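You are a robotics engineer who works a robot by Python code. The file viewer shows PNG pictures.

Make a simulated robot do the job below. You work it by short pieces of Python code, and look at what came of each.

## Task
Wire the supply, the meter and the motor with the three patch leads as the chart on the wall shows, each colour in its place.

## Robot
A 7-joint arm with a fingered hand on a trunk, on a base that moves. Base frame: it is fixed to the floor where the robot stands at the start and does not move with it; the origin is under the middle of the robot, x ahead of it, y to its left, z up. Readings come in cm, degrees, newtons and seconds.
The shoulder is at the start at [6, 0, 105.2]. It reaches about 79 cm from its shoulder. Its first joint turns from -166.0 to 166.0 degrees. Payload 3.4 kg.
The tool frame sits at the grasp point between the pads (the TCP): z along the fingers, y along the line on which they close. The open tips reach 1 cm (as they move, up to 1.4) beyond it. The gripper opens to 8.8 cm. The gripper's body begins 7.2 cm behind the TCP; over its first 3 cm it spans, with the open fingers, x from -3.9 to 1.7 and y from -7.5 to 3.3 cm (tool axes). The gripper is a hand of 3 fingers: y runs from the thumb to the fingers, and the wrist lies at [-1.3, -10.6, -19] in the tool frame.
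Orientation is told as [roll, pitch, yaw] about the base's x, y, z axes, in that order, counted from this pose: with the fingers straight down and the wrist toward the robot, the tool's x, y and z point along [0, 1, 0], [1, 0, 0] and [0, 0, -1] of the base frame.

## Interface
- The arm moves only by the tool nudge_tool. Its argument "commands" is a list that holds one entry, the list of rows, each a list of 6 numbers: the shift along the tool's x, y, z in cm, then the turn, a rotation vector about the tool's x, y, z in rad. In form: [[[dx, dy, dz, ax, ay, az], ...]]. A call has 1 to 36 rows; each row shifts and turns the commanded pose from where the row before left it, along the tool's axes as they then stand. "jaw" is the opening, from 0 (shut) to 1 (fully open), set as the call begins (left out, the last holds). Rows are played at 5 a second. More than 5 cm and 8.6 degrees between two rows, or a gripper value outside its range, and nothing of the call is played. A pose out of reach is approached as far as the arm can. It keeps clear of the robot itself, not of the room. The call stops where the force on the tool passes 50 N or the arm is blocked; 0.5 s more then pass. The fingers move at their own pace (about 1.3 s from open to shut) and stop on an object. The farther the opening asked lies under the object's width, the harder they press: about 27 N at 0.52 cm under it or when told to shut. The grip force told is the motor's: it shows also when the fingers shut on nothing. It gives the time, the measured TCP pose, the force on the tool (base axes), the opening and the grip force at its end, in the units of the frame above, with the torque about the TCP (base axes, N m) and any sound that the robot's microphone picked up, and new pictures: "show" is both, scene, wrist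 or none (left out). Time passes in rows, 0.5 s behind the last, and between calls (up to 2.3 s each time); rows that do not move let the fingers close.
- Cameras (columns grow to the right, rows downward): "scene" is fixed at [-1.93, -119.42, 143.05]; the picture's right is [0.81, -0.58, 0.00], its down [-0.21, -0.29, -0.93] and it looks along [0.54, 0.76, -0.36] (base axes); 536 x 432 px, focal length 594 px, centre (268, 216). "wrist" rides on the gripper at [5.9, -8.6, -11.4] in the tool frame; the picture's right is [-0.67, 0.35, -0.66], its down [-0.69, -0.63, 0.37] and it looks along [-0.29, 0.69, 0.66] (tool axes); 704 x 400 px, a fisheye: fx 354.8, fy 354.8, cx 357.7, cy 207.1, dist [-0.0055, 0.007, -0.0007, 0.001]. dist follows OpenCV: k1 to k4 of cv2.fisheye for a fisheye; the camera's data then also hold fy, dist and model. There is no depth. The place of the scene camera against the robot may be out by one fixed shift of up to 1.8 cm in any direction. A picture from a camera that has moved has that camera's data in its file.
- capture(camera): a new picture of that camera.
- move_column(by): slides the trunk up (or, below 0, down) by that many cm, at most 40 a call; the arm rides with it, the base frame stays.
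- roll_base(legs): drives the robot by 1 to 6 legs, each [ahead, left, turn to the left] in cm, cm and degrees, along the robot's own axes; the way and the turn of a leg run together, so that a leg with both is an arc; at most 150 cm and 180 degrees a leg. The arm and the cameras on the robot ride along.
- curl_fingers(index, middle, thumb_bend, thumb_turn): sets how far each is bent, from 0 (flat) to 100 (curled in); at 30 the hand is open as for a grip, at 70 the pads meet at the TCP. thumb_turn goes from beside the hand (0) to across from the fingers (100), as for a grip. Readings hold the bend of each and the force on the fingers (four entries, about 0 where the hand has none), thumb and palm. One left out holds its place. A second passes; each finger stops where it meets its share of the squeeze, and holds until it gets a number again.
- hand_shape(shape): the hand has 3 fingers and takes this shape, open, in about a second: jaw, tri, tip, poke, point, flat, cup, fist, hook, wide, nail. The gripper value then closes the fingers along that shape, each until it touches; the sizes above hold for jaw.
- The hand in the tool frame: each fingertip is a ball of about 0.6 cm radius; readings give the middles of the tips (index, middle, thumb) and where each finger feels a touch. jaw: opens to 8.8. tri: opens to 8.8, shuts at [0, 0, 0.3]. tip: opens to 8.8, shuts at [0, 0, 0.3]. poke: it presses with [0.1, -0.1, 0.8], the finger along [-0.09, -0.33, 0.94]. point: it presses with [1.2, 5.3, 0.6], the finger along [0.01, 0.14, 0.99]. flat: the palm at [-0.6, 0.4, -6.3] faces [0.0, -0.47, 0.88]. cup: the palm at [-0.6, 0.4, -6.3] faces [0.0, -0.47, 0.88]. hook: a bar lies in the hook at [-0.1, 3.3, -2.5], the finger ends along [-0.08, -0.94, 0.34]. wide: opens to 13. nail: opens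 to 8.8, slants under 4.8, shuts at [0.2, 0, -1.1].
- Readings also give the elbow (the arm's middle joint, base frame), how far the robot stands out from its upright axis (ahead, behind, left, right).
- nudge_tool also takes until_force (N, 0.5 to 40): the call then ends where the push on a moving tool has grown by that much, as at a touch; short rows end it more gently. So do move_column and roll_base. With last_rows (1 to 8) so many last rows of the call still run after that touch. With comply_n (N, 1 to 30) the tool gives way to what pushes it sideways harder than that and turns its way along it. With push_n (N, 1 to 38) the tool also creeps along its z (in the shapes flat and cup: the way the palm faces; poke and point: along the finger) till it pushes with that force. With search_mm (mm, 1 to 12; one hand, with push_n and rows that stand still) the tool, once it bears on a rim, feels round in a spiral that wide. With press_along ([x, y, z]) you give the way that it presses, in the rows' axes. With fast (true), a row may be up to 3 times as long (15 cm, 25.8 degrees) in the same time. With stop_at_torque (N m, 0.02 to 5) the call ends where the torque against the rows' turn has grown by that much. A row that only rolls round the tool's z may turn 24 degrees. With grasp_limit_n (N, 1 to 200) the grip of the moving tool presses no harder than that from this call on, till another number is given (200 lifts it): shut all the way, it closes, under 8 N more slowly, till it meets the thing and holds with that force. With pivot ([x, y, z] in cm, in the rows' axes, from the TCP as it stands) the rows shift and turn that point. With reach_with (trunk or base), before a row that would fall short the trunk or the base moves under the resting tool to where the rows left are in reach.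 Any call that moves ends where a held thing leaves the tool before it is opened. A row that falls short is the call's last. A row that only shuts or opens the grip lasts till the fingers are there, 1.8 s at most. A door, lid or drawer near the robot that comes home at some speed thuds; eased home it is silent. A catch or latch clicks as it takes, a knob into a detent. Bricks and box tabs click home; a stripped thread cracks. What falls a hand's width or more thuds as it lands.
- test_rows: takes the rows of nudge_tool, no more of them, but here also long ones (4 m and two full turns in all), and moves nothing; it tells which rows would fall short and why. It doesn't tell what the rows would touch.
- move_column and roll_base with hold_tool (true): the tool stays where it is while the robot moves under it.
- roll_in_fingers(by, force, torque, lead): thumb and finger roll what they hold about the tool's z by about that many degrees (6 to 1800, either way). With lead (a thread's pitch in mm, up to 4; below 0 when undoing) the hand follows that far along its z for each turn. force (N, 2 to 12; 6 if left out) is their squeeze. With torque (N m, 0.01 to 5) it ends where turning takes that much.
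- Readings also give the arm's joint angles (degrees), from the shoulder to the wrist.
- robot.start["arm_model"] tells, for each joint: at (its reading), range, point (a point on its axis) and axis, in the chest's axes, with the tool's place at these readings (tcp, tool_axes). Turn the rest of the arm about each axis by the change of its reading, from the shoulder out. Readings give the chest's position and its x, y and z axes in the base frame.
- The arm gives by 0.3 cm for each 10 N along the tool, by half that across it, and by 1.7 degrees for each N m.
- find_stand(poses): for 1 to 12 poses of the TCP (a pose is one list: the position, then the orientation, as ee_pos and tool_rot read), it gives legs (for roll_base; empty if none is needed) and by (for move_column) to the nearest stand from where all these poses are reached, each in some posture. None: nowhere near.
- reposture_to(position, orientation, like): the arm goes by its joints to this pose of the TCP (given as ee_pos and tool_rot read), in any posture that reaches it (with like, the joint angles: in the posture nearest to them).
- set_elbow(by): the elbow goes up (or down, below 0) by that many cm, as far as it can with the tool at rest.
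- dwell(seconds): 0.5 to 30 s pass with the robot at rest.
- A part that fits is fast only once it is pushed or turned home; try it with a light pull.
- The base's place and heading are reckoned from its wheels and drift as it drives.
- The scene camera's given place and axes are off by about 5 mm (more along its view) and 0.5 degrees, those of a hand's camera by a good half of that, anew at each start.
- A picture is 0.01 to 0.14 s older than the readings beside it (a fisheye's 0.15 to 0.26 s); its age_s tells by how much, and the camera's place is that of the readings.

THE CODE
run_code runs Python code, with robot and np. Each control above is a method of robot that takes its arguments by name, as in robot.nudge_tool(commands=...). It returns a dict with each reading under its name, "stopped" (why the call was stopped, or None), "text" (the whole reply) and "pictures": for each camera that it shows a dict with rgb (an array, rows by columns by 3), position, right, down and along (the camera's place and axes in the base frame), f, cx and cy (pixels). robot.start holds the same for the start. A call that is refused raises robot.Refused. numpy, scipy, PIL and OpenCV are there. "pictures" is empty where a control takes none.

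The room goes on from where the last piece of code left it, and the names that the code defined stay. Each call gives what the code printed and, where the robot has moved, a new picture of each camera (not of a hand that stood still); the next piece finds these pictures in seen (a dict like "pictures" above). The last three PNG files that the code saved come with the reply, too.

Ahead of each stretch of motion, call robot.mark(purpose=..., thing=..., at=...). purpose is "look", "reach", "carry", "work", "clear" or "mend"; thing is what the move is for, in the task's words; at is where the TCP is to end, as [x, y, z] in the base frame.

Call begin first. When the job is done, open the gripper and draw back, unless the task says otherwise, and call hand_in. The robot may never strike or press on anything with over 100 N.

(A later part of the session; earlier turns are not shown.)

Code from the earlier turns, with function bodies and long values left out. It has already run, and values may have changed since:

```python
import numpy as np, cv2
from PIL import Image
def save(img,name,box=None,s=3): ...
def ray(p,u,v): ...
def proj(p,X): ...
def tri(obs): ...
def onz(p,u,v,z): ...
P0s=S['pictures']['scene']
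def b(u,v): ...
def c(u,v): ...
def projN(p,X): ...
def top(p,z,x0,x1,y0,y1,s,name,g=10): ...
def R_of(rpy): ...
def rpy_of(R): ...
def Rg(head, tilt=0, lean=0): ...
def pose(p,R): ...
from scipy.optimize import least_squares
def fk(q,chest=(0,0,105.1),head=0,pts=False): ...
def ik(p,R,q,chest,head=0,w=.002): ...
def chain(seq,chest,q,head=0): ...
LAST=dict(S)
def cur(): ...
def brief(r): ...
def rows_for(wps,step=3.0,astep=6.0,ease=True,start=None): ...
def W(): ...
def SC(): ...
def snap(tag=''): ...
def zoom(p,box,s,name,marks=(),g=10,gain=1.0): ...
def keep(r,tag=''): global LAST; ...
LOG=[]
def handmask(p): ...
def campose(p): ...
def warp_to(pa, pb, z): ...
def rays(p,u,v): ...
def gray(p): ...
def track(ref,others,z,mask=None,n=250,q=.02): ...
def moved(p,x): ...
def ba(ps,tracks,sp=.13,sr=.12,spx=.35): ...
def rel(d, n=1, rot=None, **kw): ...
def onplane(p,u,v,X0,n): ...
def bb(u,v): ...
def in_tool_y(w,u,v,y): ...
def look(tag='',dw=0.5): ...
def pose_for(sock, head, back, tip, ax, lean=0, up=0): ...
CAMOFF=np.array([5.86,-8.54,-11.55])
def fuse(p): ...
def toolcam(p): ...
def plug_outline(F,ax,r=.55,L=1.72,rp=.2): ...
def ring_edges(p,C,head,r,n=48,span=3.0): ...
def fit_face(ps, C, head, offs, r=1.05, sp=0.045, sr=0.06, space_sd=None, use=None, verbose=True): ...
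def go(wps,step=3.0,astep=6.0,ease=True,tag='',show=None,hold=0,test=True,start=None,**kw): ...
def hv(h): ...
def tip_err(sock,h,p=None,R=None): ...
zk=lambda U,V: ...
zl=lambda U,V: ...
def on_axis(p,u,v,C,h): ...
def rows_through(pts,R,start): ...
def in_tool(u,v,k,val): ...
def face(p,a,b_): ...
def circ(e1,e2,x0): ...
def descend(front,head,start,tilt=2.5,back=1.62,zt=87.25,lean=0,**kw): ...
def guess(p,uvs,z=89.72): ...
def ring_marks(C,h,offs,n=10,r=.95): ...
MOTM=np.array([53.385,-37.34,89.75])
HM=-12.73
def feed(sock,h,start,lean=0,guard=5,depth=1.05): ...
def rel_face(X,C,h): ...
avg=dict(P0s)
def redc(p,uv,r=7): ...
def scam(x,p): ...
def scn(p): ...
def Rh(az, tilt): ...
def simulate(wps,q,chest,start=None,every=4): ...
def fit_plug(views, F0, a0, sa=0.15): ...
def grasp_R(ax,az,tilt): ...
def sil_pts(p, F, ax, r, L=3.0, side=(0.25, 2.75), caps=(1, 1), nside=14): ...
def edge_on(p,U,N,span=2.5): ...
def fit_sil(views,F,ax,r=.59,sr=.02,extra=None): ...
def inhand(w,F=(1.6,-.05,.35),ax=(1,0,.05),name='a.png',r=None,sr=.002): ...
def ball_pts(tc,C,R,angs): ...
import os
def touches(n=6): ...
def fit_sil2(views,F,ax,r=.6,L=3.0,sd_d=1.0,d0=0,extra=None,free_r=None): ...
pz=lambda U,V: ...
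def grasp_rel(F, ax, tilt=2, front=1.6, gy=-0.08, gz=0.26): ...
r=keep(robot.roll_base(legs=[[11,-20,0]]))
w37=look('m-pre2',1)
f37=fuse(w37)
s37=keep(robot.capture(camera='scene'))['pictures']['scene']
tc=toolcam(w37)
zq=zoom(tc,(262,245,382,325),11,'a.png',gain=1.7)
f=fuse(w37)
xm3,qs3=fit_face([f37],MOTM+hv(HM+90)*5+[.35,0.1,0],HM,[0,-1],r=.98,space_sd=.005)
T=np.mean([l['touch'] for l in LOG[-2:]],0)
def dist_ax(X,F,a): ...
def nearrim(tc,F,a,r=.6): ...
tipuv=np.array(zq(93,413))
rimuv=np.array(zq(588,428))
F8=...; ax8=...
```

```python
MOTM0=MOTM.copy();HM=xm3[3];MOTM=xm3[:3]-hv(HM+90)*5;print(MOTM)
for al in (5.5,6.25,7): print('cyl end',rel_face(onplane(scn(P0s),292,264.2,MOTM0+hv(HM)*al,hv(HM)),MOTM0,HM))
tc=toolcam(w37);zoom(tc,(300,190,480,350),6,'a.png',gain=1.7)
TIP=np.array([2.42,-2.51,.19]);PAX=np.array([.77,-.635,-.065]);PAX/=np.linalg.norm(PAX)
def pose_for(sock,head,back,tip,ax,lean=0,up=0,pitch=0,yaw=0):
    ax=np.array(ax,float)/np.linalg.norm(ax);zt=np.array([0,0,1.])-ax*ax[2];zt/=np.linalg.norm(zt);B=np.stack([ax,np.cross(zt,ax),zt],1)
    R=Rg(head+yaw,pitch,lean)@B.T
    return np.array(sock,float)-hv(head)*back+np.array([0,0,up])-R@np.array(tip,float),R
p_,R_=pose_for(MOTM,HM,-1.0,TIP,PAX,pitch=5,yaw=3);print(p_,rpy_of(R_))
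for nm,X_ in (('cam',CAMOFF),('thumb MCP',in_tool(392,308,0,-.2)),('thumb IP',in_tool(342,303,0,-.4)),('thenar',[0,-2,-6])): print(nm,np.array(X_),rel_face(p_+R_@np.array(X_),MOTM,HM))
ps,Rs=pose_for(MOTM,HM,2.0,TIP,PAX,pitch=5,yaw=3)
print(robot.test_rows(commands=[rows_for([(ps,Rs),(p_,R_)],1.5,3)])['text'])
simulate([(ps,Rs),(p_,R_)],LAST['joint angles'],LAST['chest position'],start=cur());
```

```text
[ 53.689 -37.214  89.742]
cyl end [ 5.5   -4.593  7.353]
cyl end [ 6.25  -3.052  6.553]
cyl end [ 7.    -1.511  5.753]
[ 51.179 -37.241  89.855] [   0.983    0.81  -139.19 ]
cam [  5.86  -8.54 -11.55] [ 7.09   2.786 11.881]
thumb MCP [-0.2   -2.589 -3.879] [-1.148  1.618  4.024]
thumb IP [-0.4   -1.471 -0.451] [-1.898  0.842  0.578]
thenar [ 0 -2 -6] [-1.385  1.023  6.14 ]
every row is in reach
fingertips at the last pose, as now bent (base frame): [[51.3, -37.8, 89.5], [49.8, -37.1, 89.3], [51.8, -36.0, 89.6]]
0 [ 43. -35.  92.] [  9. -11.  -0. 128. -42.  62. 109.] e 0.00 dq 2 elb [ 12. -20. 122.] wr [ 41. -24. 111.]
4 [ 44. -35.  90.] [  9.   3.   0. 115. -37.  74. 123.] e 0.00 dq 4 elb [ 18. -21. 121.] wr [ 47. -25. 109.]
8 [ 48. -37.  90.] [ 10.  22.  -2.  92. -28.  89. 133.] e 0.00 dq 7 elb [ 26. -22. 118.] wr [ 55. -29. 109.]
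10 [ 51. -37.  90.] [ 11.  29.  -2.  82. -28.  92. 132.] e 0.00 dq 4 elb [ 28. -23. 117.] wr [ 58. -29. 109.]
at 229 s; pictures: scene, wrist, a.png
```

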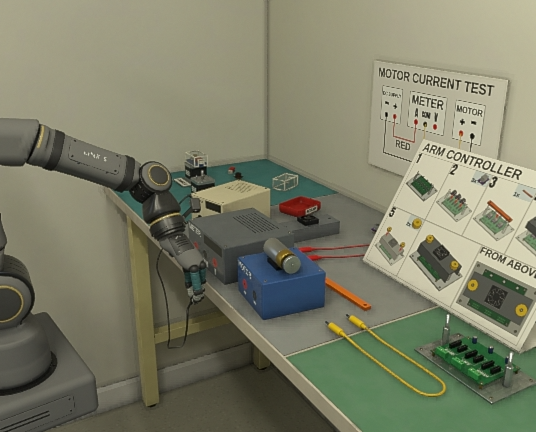

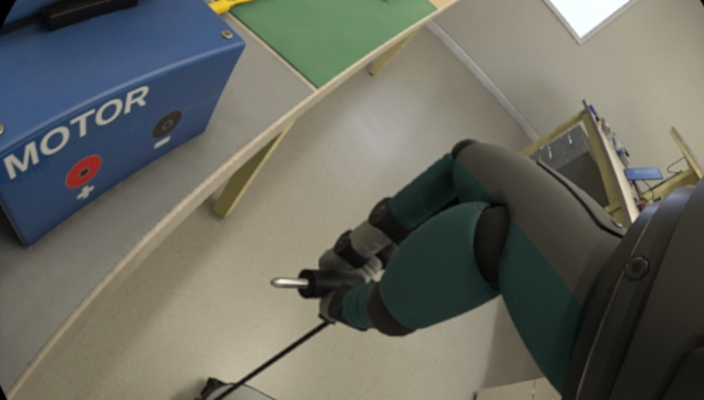

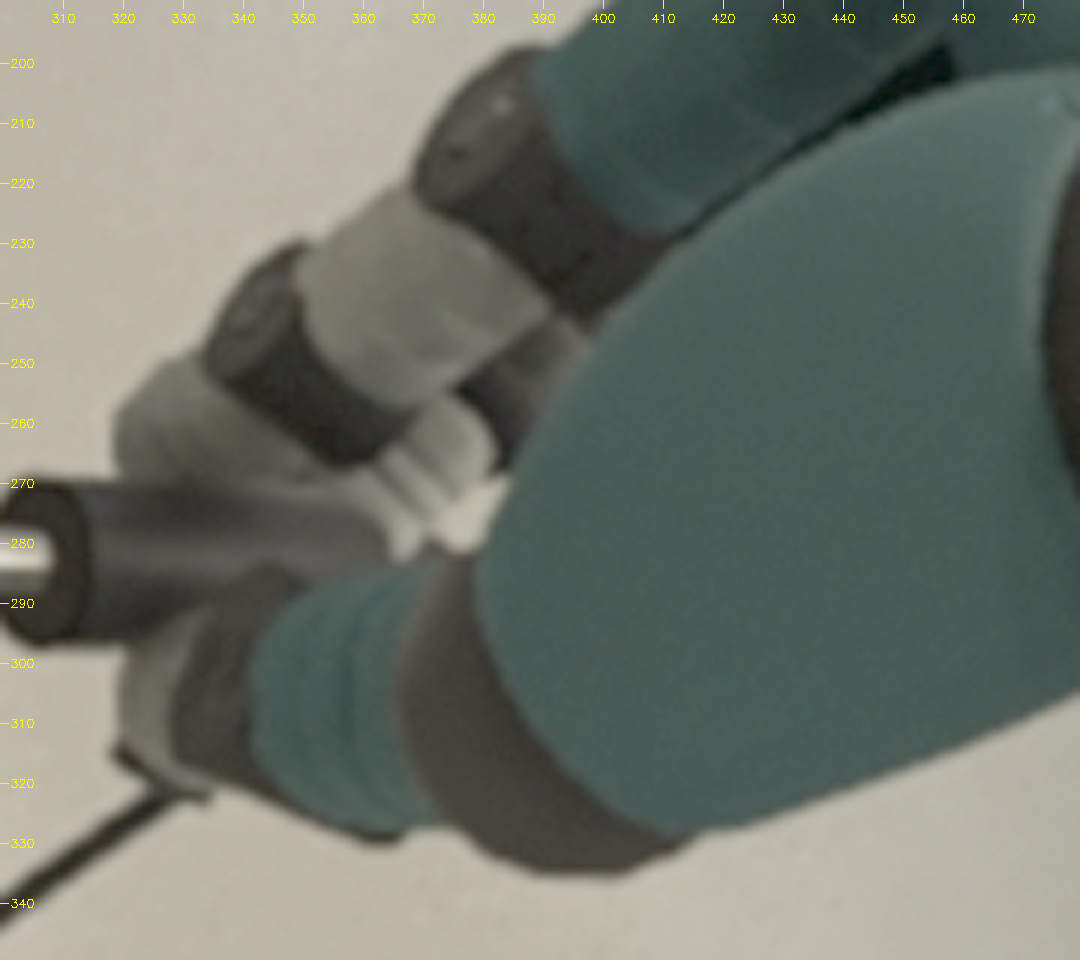

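```python
st=(qs3[0]['tp'],qs3[0]['tR'])
pa,Ra=pose_for(MOTM,HM,3.5,TIP,PAX,pitch=5,yaw=3);pb,Rb=pose_for(MOTM,HM,0.8,TIP,PAX,pitch=5,yaw=3)
r=go([(pa,Ra),(pb,Rb)],1.0,3.5,start=st);assert r['stopped'] is None
w38=look('m-near2',.7);f38=fuse(w38);brief(LAST);print('tip',tip_err(MOTM,HM,f38['tp'],f38['tR']))
def scene_avg(n=6):
    ps=[robot.capture(camera='scene')['pictures']['scene'] for i in range(n)];q=dict(ps[-1]);q['rgb']=np.mean([p['rgb'] for p in ps],0).round().astype('u1');return q
s38=scene_avg(4)
zs=zoom(scn(s38),(232,280,268,306),30,'b.png',gain=1.4,g=5)
zoom(toolcam(w38),(262,245,382,325),9,'a.png',gain=1.7,marks=list(sil_pts(tc,F8,ax8,.6)[0])+[F8+ax8*1.7]);
```

```text
{'stopped': None, 't': 232.8, 'ee_pos': [49.31, -36.79, 89.75], 'tool_rot': [0.9, 0.8, -139.1], 'force': [0.1, -0.8, -0.8], 'wrist_torque': [0.01, 0.04, 0.01], 'finger_gap': 0.0, 'grasp_force': 7.6, 'finger forces': [12.6, 6.7, 0.1, 0.0, 12.0, 0.0], 'fingertips': [[0.56, 0.29, 0.39], [-1.05, 0.91, 0.48], [-0.48, -1.3, 0.36]], 'joint angles': [10.6, 24.4, -2.2, 88.2, -27.9, 90.2, 132.5]}
  > touch: [[0.33, -0.02, 0.36], [-0.89, 0.95, 0.5], [-0.28, -1.02, 0.34]]
  > joints allow a turn about the tool's z of: [70.0, -100.0]
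{'stopped': None, 't': 233.5, 'ee_pos': [49.31, -36.79, 89.74], 'tool_rot': [1.0, 0.9, -139.1], 'force': [0.3, 1.1, -0.1], 'wrist_torque': [0.0, -0.01, -0.01], 'finger_gap': 0.0, 'grasp_force': 8.0, 'finger forces': [12.7, 6.6, 0.0, 0.0, 12.1, 0.0], 'fingertips': [[0.56, 0.29, 0.39], [-1.05, 0.91, 0.48], [-0.48, -1.3, 0.36]], 'joint angles': [10.6, 24.4, -2.2, 88.2, -27.9, 90.2, 132.5]}
  > mean force: [0.37, 0.03, -0.24]
  > touch: [[0.31, 0.02, 0.21], [-0.96, 0.86, 0.48], [-0.26, -0.95, 0.31]]
tip [-0.918 -0.005 -0.131]
at 233 s; pictures: scene, wrist, b.png, a.png
```

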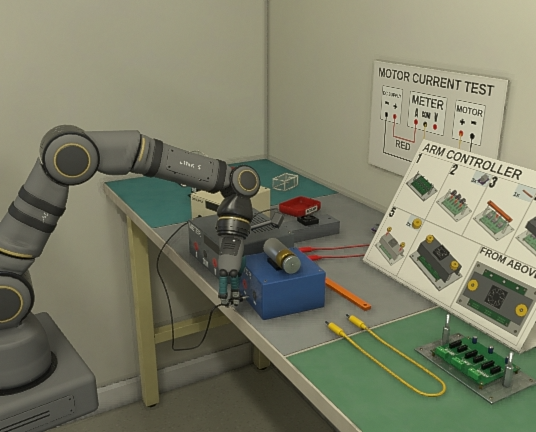

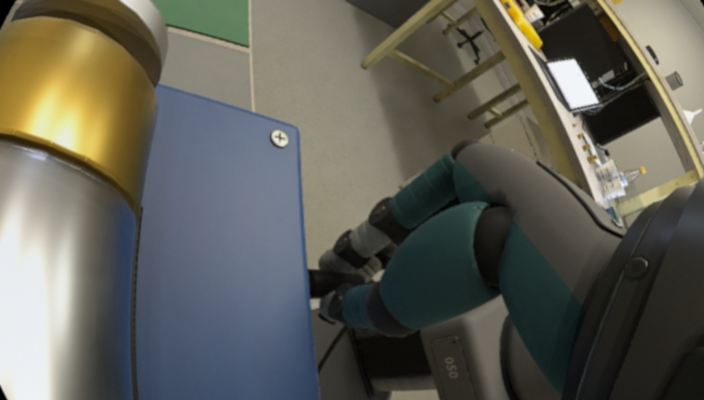

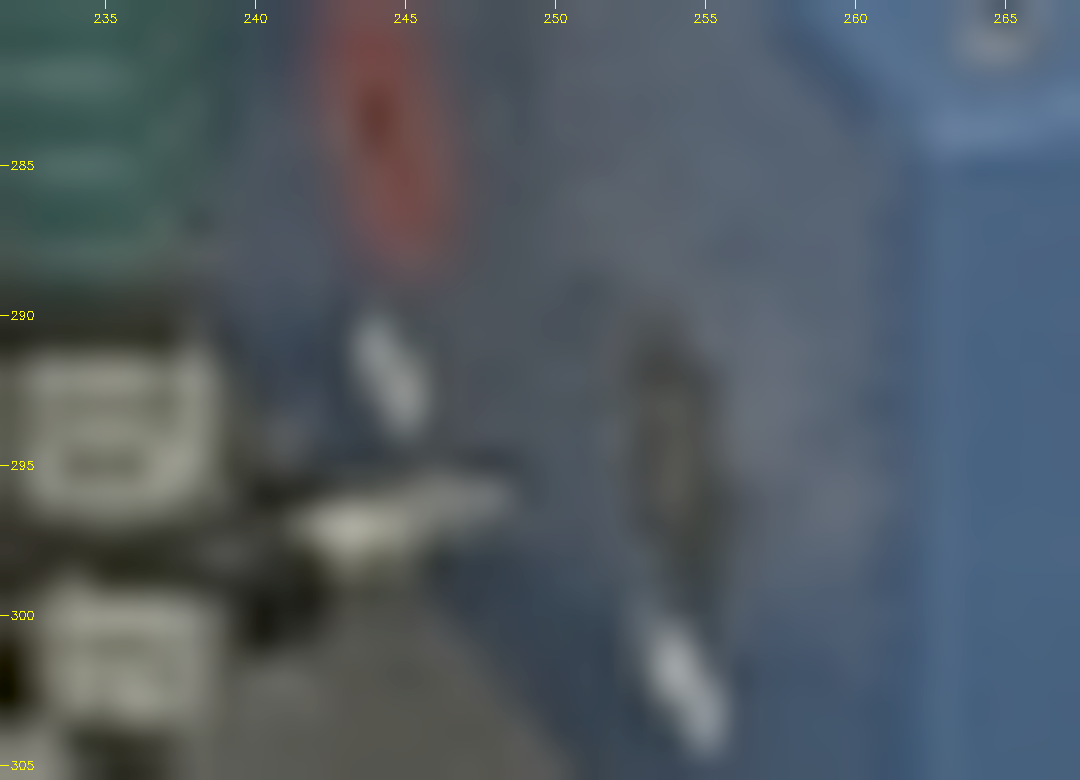

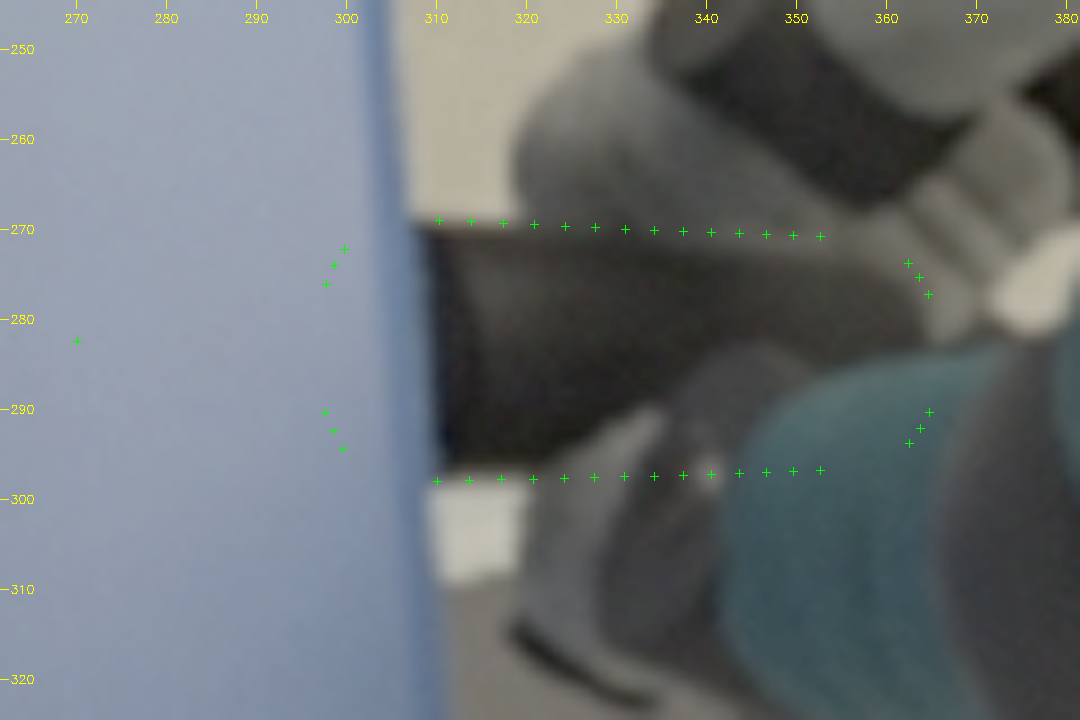

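```python
za=zoom(w38,(265,123,295,153),14,'a.png',gain=1.1);zb_=zoom(w37,(213,20,243,50),14,'b.png',gain=1.1)
Image.fromarray(np.hstack([np.array(Image.open('a.png')),np.array(Image.open('b.png'))])).save('a.png');os.remove('b.png')
sc_=scn(s38);h0=proj(sc_,MOTM0);JS=np.stack([proj(sc_,MOTM0+v)-h0 for v in (hv(HM),hv(HM+90),np.array([0,0,1.]))],1);print(h0,JS)
# pin centre line, column by column
g=s38['rgb'].astype(float).mean(2)
for u in range(242,250):
    col=g[292:302,u];bg=np.interp(np.arange(10),[1,8],[col[:2].mean(),col[-2:].mean()]);w_=np.clip(col-bg,0,None);w_[w_<.3*w_.max()]=0;print(u,round(292+w_@np.arange(10)/w_.sum(),2),col.round(0))
im=avg['rgb'].astype(float)[286:301,249:259];w_=np.clip((im[...,0]-im[...,2])-np.median((im[...,0]-im[...,2])[:,[0,-1]])-6,0,None);V,U=np.mgrid[286:301,249:259];print('ring',(w_*U).sum()/w_.sum(),(w_*V).sum()/w_.sum(),redc(avg,(244,284))-(proj(sc_,MOTM0+hv(HM+90)*5)-h0))
```

```text
[253.924 294.867] [[ 4.95  -1.976  0.012]
 [-0.945 -2.332 -4.779]]
242 297.0 [41. 48. 48. 35. 34. 93. 43. 18. 21. 40.]
243 297.33 [ 44.  39.  40.  37.  60. 138.  92.  45.  45.  54.]
244 297.0 [ 90.  63.  43.  38.  67. 127.  77.  45.  47.  53.]
245 297.0 [102. 107.  65.  43.  79. 104.  67.  47.  48.  52.]
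246 296.4 [57. 60. 48. 53. 88. 76. 38. 35. 46. 55.]
247 296.36 [52. 52. 51. 45. 85. 67. 40. 36. 38. 49.]
248 296.27 [51. 53. 53. 40. 76. 56. 40. 38. 40. 42.]
249 297.0 [54. 54. 54. 46. 51. 54. 45. 41. 41. 41.]
ring 254.0306406685237 295.2590529247911 [253.956 294.88 ]
at 233 s; pictures: a.png
```

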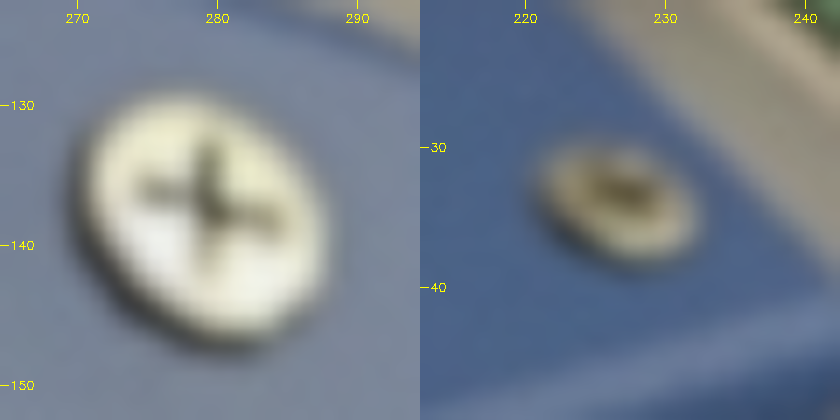

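```python
print('screw from w37',[rel_face(onz(qs3[0],*zb_(208,190),MOTM[2]+dz),MOTM,HM) for dz in (4.25,4.31,4.37)])
SCR=MOTM+hv(HM)*.87-hv(HM+90)*3.15+[0,0,4.31];uv=np.array(za(210,205));print(proj(f38,SCR),uv)
rayT=(TIP-CAMOFF)/np.linalg.norm(TIP-CAMOFF);Bf=np.stack([hv(HM),hv(HM+90),[0,0,1.]],1)
def est(x):
    q=moved(f38,np.r_[x[:3],x[7:10]]);e=Bf.T@(q['tp']+q['tR']@(TIP+rayT*x[3])-MOTM);return q,e
def f(x):
    q,e=est(x);s_=np.array([254.0,295.05])+JS@e
    return np.r_[x[:3]/.09,x[3]/.12,x[4:7]/.04,x[7:10]/.003,(proj(q,SCR+x[4:7])-uv)/.4,(s_[1]-(296.2-.19*(s_[0]-248.5)))/.3,(s_[0]-249.0)/.6]
s=least_squares(f,np.zeros(10));print(s.x,est(s.x)[1],s.fun[-4:])
```

```text
screw from w37 [array([ 0.963, -3.223,  4.248]), array([ 0.906, -3.154,  4.308]), array([ 0.859, -3.082,  4.368])]
[282.134 139.36 ] [279.536 137.179]
[-0.047  0.072  0.024 -0.041  0.008 -0.01   0.001 -0.    -0.     0.   ] [-0.962  0.064 -0.071] [0.06  0.069 0.216 0.187]
at 233 s; pictures: none, as the robot has not moved
```

```python
def creep(h,dist,corr=(0,0),guard=2.5,st=.1,backoff=.12,nc=3):
    p,R=cur();n=int(round(dist/st));rows=[]
    for i in range(n):
        d=hv(h)*dist/n+((hv(h+90)*corr[0]+np.array([0,0,corr[1]]))/nc if i<nc else 0);rows.append([float(v) for v in R.T@d]+[0.]*3)
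    rows.append([float(v) for v in R.T@(-hv(h)*backoff)]+[0.]*3)
    r=keep(robot.nudge_tool(commands=[rows],until_force=guard,last_rows=1));brief(r);print('moved',(cur()[0]-p)@np.stack([hv(h),hv(h+90),[0,0,1]],1));return r
creep(HM,2.1,(-.064,.07))
print('tip',tip_err(MOTM,HM))
```

```text
{'stopped': None, 't': 237.9, 'ee_pos': [50.71, -37.24, 90.01], 'tool_rot': [1.0, 0.9, -139.0], 'force': [1.1, -0.3, -0.8], 'wrist_torque': [0.02, -0.01, 0.01], 'finger_gap': 0.0, 'grasp_force': 8.9, 'finger forces': [9.7, 5.6, 0.0, 0.0, 12.3, 0.1], 'fingertips': [[0.63, 0.31, 0.4], [-0.97, 0.76, 0.37], [-0.48, -1.3, 0.36]], 'joint angles': [10.6, 27.2, -2.4, 83.7, -27.8, 91.5, 131.5]}
  > touch: [[0.39, 0.05, 0.37], [-1.04, 0.8, 0.32], [-0.34, -1.0, 0.39]]
  > joints allow a turn about the tool's z of: [60.0, -100.0]
  > a touch in row 16; it went on from row 22
moved [ 1.465 -0.132  0.27 ]
tip [ 0.54  -0.09   0.159]
at 238 s; pictures: scene, wrist
```

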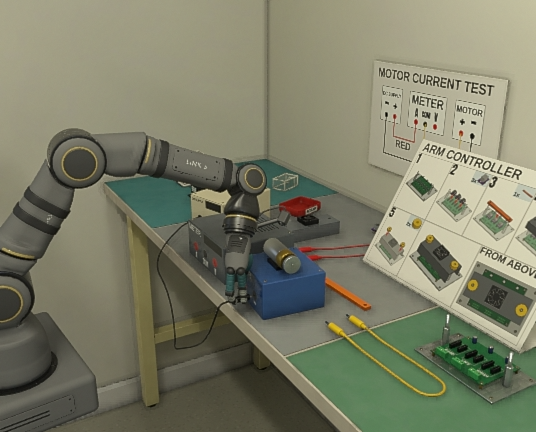

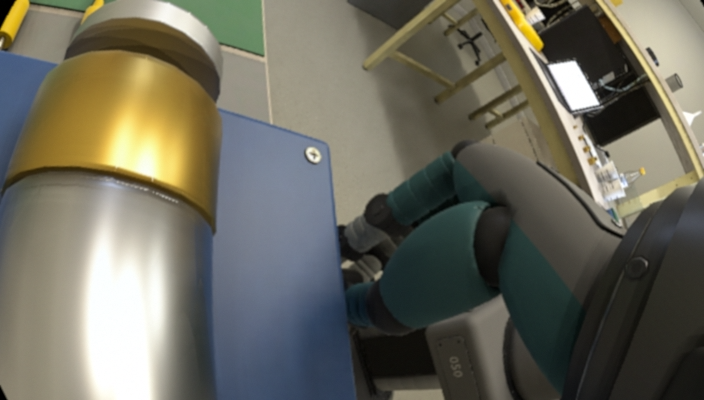

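```python
s39=scene_avg(3)
zs=zoom(scn(s39),(228,280,268,310),26,'a.png',gain=1.4,g=5)
r=keep(robot.dwell(seconds=.5));brief(r)
w39=snap('m-in2');f39=fuse(w39);print('tip',tip_err(MOTM,HM,f39['tp'],f39['tR']),proj(f39,SCR))
zoom(w39,(298,140,398,330),5,'b.png',gain=1.5);
```

```text
{'stopped': None, 't': 238.5, 'ee_pos': [50.59, -37.26, 90.01], 'tool_rot': [1.0, 0.8, -139.1], 'force': [0.0, 0.9, 0.4], 'wrist_torque': [-0.02, 0.0, 0.02], 'finger_gap': 0.0, 'grasp_force': 7.6, 'finger forces': [10.4, 6.3, 0.0, 0.0, 11.5, 0.0], 'fingertips': [[0.63, 0.31, 0.4], [-0.96, 0.87, 0.43], [-0.48, -1.3, 0.36]], 'joint angles': [10.6, 27.1, -2.4, 83.8, -27.8, 91.5, 131.6]}
  > mean force: [-0.18, 0.26, -0.29]
  > touch: [[0.39, -0.02, 0.44], [-0.87, 0.82, 0.4], [-0.33, -0.92, 0.31]]
tip [ 0.366 -0.112  0.158] [313.544 157.739]
at 239 s; pictures: scene, wrist, a.png, b.png
```

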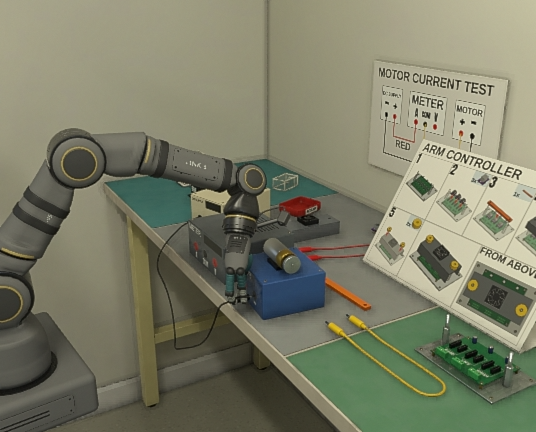

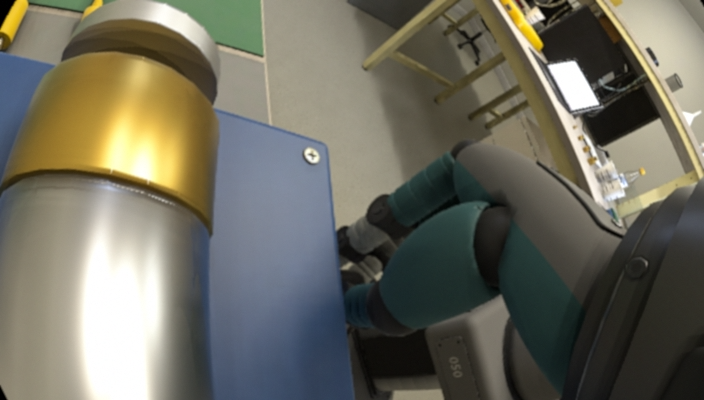

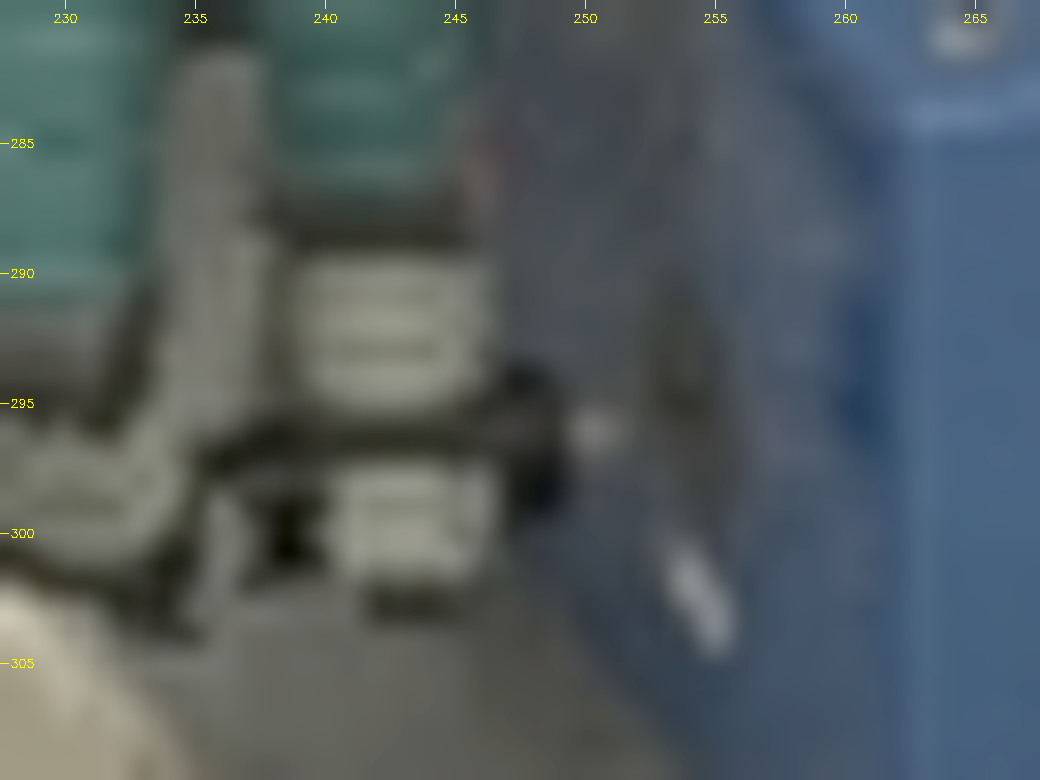

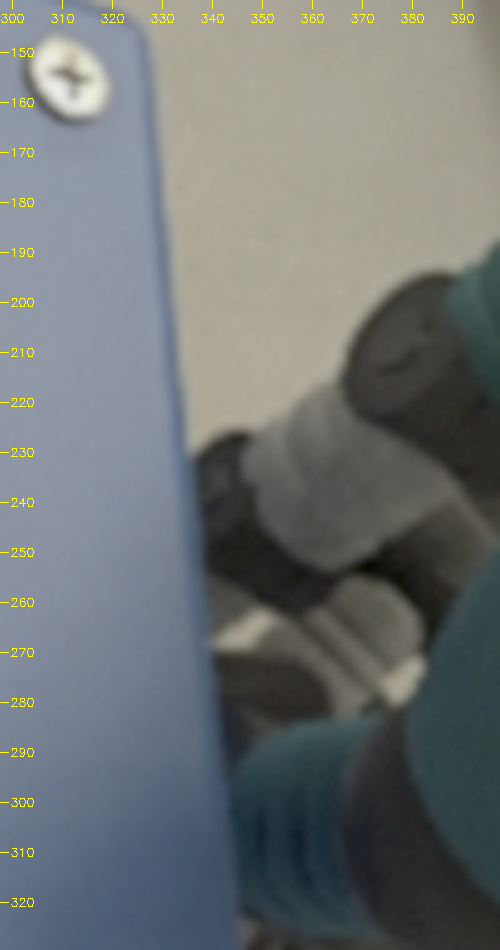

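```python
robot.mark(purpose='work',thing='black lead, second plug into motor −',at=[51.3,-37.4,89.9])
creep(HM,1.15,(0.03,-.06),guard=11,st=.115,backoff=.3)
r=keep(robot.dwell(seconds=.5));brief(r)
s40=scene_avg(3)
zs=zoom(scn(s40),(228,280,268,310),26,'a.png',gain=1.4,g=5)
print('tip',tip_err(MOTM,HM))
```

```text
{'stopped': "stopped in row 11: the force on the tool changed by as much as was asked; the commanded pose now lies on the row's line, as far along as the tool got", 't': 241.4, 'ee_pos': [51.18, -37.39, 89.97], 'tool_rot': [0.6, 0.4, -139.5], 'force': [-4.9, 0.0, 0.6], 'wrist_torque': [0.03, 0.01, -0.06], 'finger_gap': 0.0, 'grasp_force': 10.9, 'finger forces': [18.9, 12.9, 0.0, 0.0, 14.3, 0.0], 'fingertips': [[0.2, 0.34, 0.38], [-1.13, 0.99, 0.49], [-0.85, -1.12, 0.18]], 'joint angles': [10.5, 29.3, -2.6, 80.8, -27.7, 92.9, 131.1]}
  > touch: [[0.0, 0.16, 0.4], [-1.09, 1.03, 0.45], [-0.6, -0.76, 0.29]]
  > joints allow a turn about the tool's z of: [60.0, -100.0]
  > stopped in row 11: the force on the tool changed by as much as was asked; the commanded pose now lies on the row's line, as far along as the tool got
moved [ 0.604  0.003 -0.04 ]
{'stopped': None, 't': 241.9, 'ee_pos': [51.18, -37.39, 89.97], 'tool_rot': [0.6, 0.4, -139.5], 'force': [-4.9, 0.2, 0.9], 'wrist_torque': [-0.01, 0.02, -0.04], 'finger_gap': 0.0, 'grasp_force': 11.1, 'finger forces': [18.8, 12.8, 0.1, 0.0, 14.4, 0.0], 'fingertips': [[0.2, 0.34, 0.38], [-1.13, 0.99, 0.49], [-0.85, -1.12, 0.18]], 'joint angles': [10.5, 29.3, -2.6, 80.7, -27.7, 92.9, 131.1]}
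  > mean force: [-4.93, -0.37, 0.18]
  > touch: [[0.03, 0.17, 0.35], [-1.09, 0.99, 0.53], [-0.62, -0.79, 0.3]]
tip [ 1.035 -0.163  0.081]
at 242 s; pictures: scene, wrist, a.png
```

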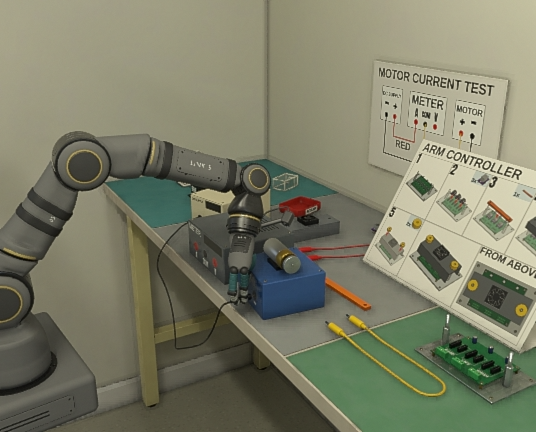

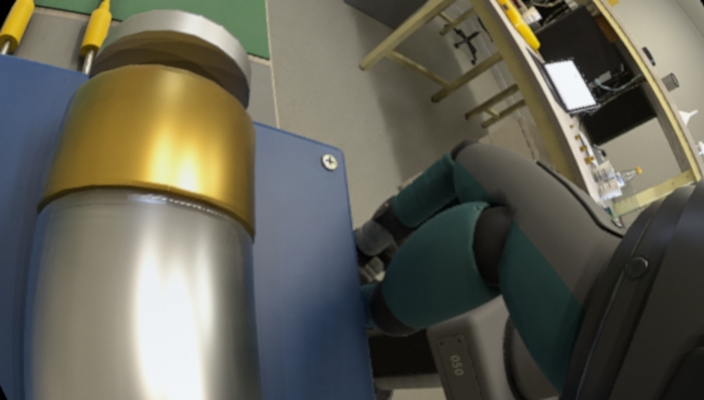

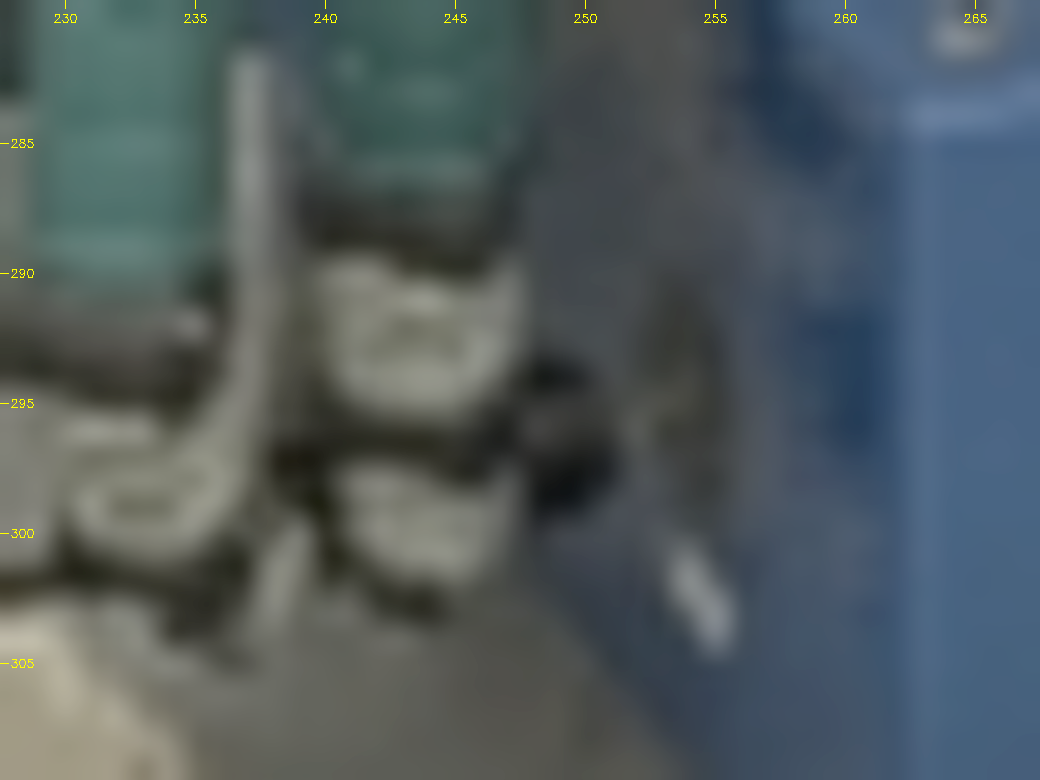

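```python
robot.mark(purpose='mend',thing='black lead, second plug in motor −',at=[51.2,-36.7,89.85])
Rr=Rg(HM,4);GP=np.array([0,-.1,.25])
pg=MOTM-hv(HM)*2.5+np.array([0,0,-.15])-Rr@GP
p,R=cur();p0_=p-hv(HM)*.25   # the commanded pose lies ahead of the measured one by the load
rows=rows_through([(p-hv(HM)*.35,0),(p-hv(HM)*.75+hv(HM+90)*.15,0)],R,(p,R))
r=keep(robot.nudge_tool(commands=[rows],jaw=0.37));brief(r)
go([(pg,Rr)],1.0,5.5)
w41=look('m-regrip');f41=fuse(w41);brief(LAST)
zoom(f41,(280,200,400,330),7,'a.png',gain=1.6,marks=[MOTM-hv(HM)*k for k in (1,2,3,4,5)]);
s41=scene_avg(3);zs=zoom(scn(s41),(228,280,268,310),20,'b.png',gain=1.4,g=5)
```

```text
{'stopped': None, 't': 242.9, 'ee_pos': [50.65, -37.01, 89.8], 'tool_rot': [0.8, 0.6, -139.2], 'force': [-0.6, -0.2, 1.2], 'wrist_torque': [0.02, -0.04, 0.0], 'finger_gap': 3.52, 'grasp_force': 0.1, 'finger forces': [0.0, 0.1, 0.0, 0.0, 0.0, 0.0], 'fingertips': [[0.53, 2.29, 0.28], [-0.86, 2.22, 0.33], [0.11, -2.47, 0.19]], 'joint angles': [10.2, 27.6, -2.6, 83.4, -27.6, 91.9, 131.8]}
  > joints allow a turn about the tool's z of: [60.0, -100.0]
{'stopped': None, 't': 245.4, 'ee_pos': [51.31, -36.73, 89.95], 'tool_rot': [4.1, 0.3, -102.8], 'force': [0.4, 0.2, -0.2], 'wrist_torque': [-0.01, 0.02, 0.0], 'finger_gap': 3.33, 'grasp_force': 0.0, 'finger forces': [0.0, 0.0, 0.0, 0.0, 0.0, 0.0], 'fingertips': [[0.53, 2.29, 0.28], [-0.92, 2.27, 0.38], [-0.03, -2.29, 0.24]], 'joint angles': [9.4, 13.0, -0.2, 104.3, -40.5, 67.3, 112.5]}
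  > joints allow a turn about the tool's z of: [110.0, -60.0]
{'stopped': None, 't': 245.9, 'ee_pos': [51.31, -36.73, 89.95], 'tool_rot': [4.1, 0.3, -102.8], 'force': [0.0, -0.5, -0.3], 'wrist_torque': [-0.01, 0.04, -0.03], 'finger_gap': 3.33, 'grasp_force': 0.0, 'finger forces': [0.1, 0.0, 0.1, 0.0, 0.0, 0.0], 'fingertips': [[0.53, 2.29, 0.28], [-0.92, 2.27, 0.38], [-0.03, -2.29, 0.24]], 'joint angles': [9.4, 13.0, -0.2, 104.3, -40.5, 67.3, 112.5]}
  > mean force: [0.23, -0.34, 0.03]
at 246 s; pictures: scene, wrist, a.png, b.png
```

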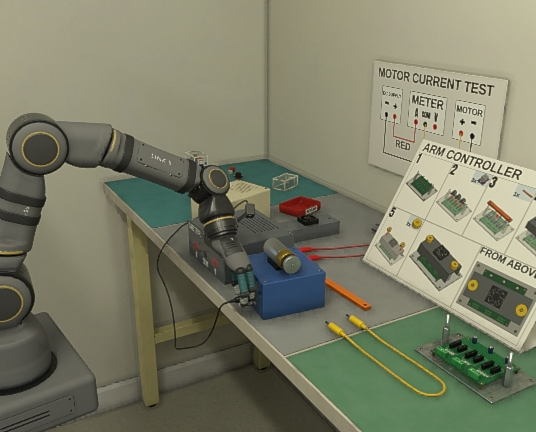

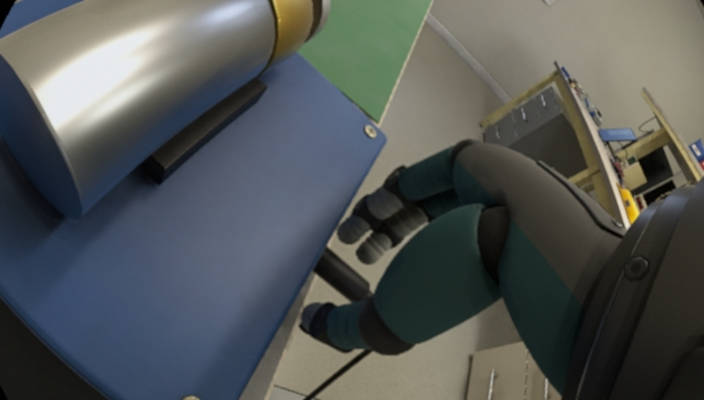

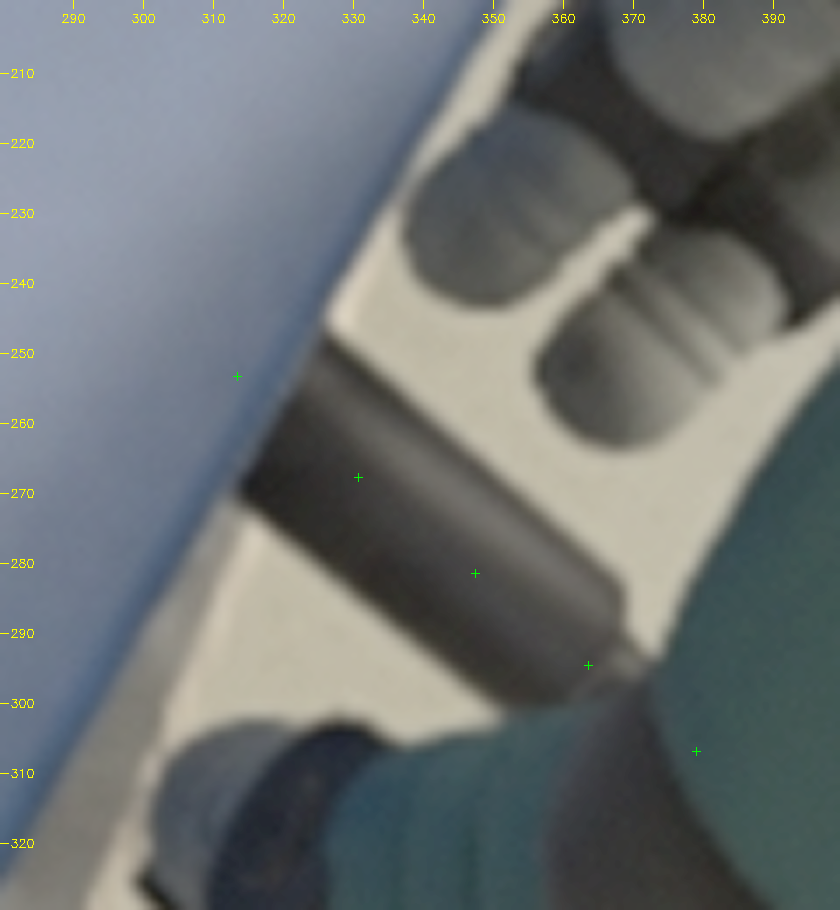

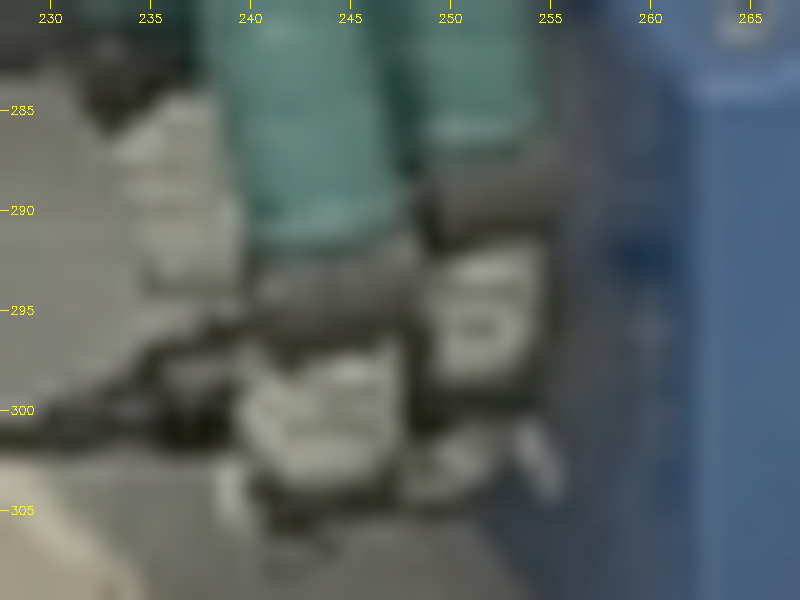

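```python
tc=toolcam(w41);Fm=f41['tR'].T@(MOTM-hv(HM)*.9-f41['tp']);am=f41['tR'].T@hv(HM);print(Fm,am)
fit_sil2([(tc,dict(caps=(0,0),side=((.6,2.8),(.6,2.5))))],Fm,am,sd_d=.001,d0=0,extra=lambda F,a:np.r_[(F[0]-Fm[0])/.02,(a-am)/.05]);
```

```text
[ 1.605 -0.082  0.246] [ 0.997 -0.002  0.072]
front [1.605 0.077 0.473] axis [0.997 0.003 0.071] bias 0.00 r 0.600 sd [0.02  0.05  0.069 0.03  0.029 0.001 0.   ] rms 0.13
at 246 s; pictures: none, as the robot has not moved
```

```python
r=keep(robot.nudge_tool(commands=[[[0.]*6]*2],jaw=0.0,grasp_limit_n=25));brief(r)
robot.mark(purpose='work',thing='black lead, second plug home in motor −',at=[52.2,-36.9,89.9])
p0=cur()[0]
if r['touch'][0] is not None and abs(np.mean([t[2] for t in r['touch']])-.33)<.13:
    rel(hv(HM)*1.6,8,until_force=16,hold=1);print((cur()[0]-p0)@hv(HM))
```

```text
{'stopped': None, 't': 247.9, 'ee_pos': [51.32, -36.7, 89.96], 'tool_rot': [4.1, 0.3, -102.7], 'force': [1.3, -0.8, 1.3], 'wrist_torque': [-0.01, 0.0, 0.05], 'finger_gap': 0.61, 'grasp_force': 25.2, 'finger forces': [12.9, 8.9, 0.0, 0.0, 22.9, 0.0], 'fingertips': [[0.45, 0.93, 0.3], [-1.11, 0.9, 0.26], [-0.04, -0.88, 0.22]], 'joint angles': [9.4, 13.0, -0.2, 104.3, -40.6, 67.3, 112.5]}
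  > mean force: [0.15, -0.36, 0.17]
  > touch: [[0.43, 0.61, 0.35], [-1.03, 0.68, 0.34], [-0.04, -0.62, 0.33]]
  > joints allow a turn about the tool's z of: [110.0, -60.0]
{'stopped': None, 't': 250.0, 'ee_pos': [52.24, -37.08, 89.99], 'tool_rot': [3.8, 0.2, -102.9], 'force': [-10.0, 3.1, 2.6], 'wrist_torque': [0.03, 0.06, -0.01], 'finger_gap': 0.53, 'grasp_force': 25.1, 'finger forces': [12.0, 10.8, 0.0, 0.0, 24.1, 0.0], 'fingertips': [[0.45, 0.93, 0.3], [-1.05, 0.93, 0.39], [-0.21, -0.91, 0.26]], 'joint angles': [9.5, 15.8, -0.3, 100.4, -40.1, 68.4, 111.5]}
  > touch: [[0.36, 0.66, 0.31], [-1.1, 0.63, 0.42], [-0.2, -0.6, 0.27]]
  > joints allow a turn about the tool's z of: [100.0, -60.0]
  > heard: snap
0.9809896677316903
at 250 s; pictures: scene, wrist
```

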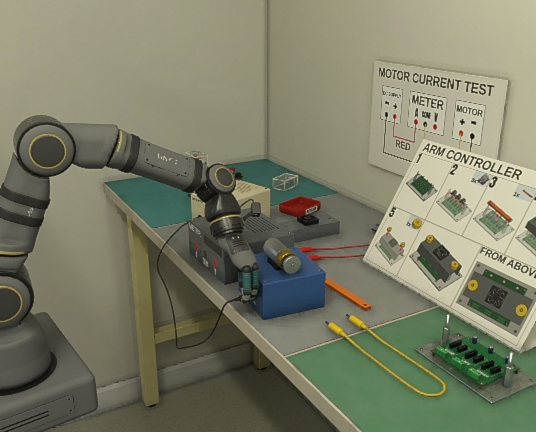

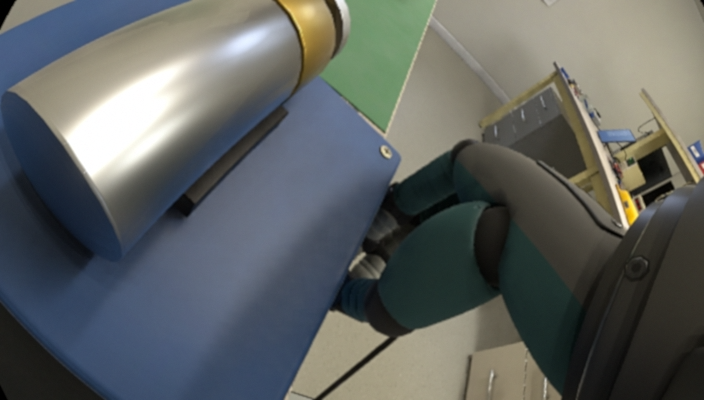

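```python
p,R=cur();a_=R.T@hv(HM)
r=keep(robot.nudge_tool(commands=[[[*map(float,a_*.2),0,0,0]]+[[0.]*6]*2]));brief(r);print((cur()[0]-p0)@hv(HM))
r=keep(robot.nudge_tool(commands=[[[*map(float,-a_*.33),0,0,0]]*3+[[0.]*6]*2]));brief(r);print((cur()[0]-p0)@hv(HM))
```

```text
{'stopped': None, 't': 250.7, 'ee_pos': [52.4, -36.97, 89.97], 'tool_rot': [3.7, 0.2, -103.0], 'force': [-14.5, 2.9, 0.7], 'wrist_torque': [0.01, 0.06, -0.07], 'finger_gap': 0.58, 'grasp_force': 25.4, 'finger forces': [12.2, 10.8, 0.0, 0.0, 23.8, 0.0], 'fingertips': [[0.45, 0.93, 0.3], [-0.81, 0.85, 0.45], [-0.27, -0.91, 0.17]], 'joint angles': [9.5, 16.2, -0.3, 99.9, -40.0, 68.7, 111.3]}
  > mean force: [-14.66, 3.46, 1.34]
  > touch: [[0.23, 0.63, 0.33], [-0.75, 0.56, 0.39], [-0.33, -0.66, 0.26]]
  > joints allow a turn about the tool's z of: [100.0, -60.0]
1.1129290199566058
{'stopped': None, 't': 251.8, 'ee_pos': [52.2, -36.9, 89.97], 'tool_rot': [4.2, 0.1, -102.7], 'force': [2.0, -1.0, 3.7], 'wrist_torque': [-0.02, 0.0, 0.08], 'finger_gap': 0.65, 'grasp_force': 25.3, 'finger forces': [13.6, 11.1, 0.1, 0.1, 23.0, 0.0], 'fingertips': [[0.45, 0.93, 0.3], [-0.58, 0.85, 0.27], [0.03, -0.86, 0.22]], 'joint angles': [9.3, 14.7, -0.4, 101.9, -40.4, 67.8, 112.0]}
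  > mean force: [0.72, -1.51, 2.96]
  > touch: [[0.31, 0.56, 0.27], [-0.67, 0.51, 0.35], [0.02, -0.62, 0.32]]
  > joints allow a turn about the tool's z of: [100.0, -60.0]
0.9024391838177137
at 252 s; pictures: scene, wrist
```

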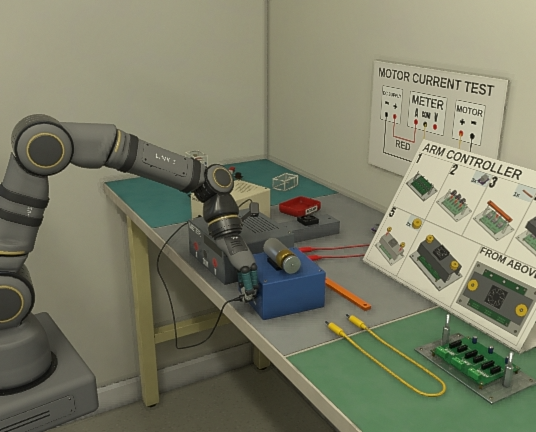

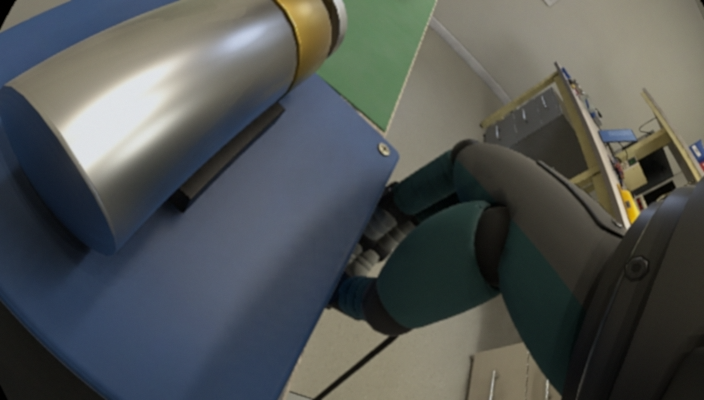

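```python
robot.mark(purpose='clear',thing='black lead, second plug',at=[48,-38,96])
r=keep(robot.nudge_tool(commands=[[[0.]*6]],jaw=0.34))
p,R=cur()
go([(p+[0,0,2]-hv(HM)*.8,None),(p+[0,0,6.5]-hv(HM)*4.0-hv(HM+90)*1.5,Rg(5,4))],step=2)
w42=look('m-done');f42=fuse(w42)
u,v=proj(f42,MOTM-hv(HM)*2).astype(int)
zoom(f42,(u-60,v-60,u+60,v+60),7,'a.png',gain=1.5,marks=[MOTM-hv(HM)*k for k in (0,1,2,3,4.2)]);
s42=scene_avg(2);top(scn(s42),86.82,52,80,-80,-40,25,'b.png',2);
```

```text
{'stopped': None, 't': 255.5, 'ee_pos': [47.79, -37.37, 96.29], 'tool_rot': [4.2, -0.3, -85.0], 'force': [0.5, 0.4, 0.4], 'wrist_torque': [-0.01, 0.01, -0.01], 'finger_gap': 3.01, 'grasp_force': 0.1, 'finger forces': [0.0, 0.1, 0.1, 0.0, 0.1, 0.0], 'fingertips': [[0.49, 2.01, 0.32], [-0.86, 2.05, 0.28], [-0.04, -2.24, 0.28]], 'joint angles': [11.6, -4.6, -1.9, 112.8, -39.6, 61.3, 89.5]}
  > joints allow a turn about the tool's z of: [100.0, -210.0]
at 256 s; pictures: scene, wrist, a.png, b.png
```

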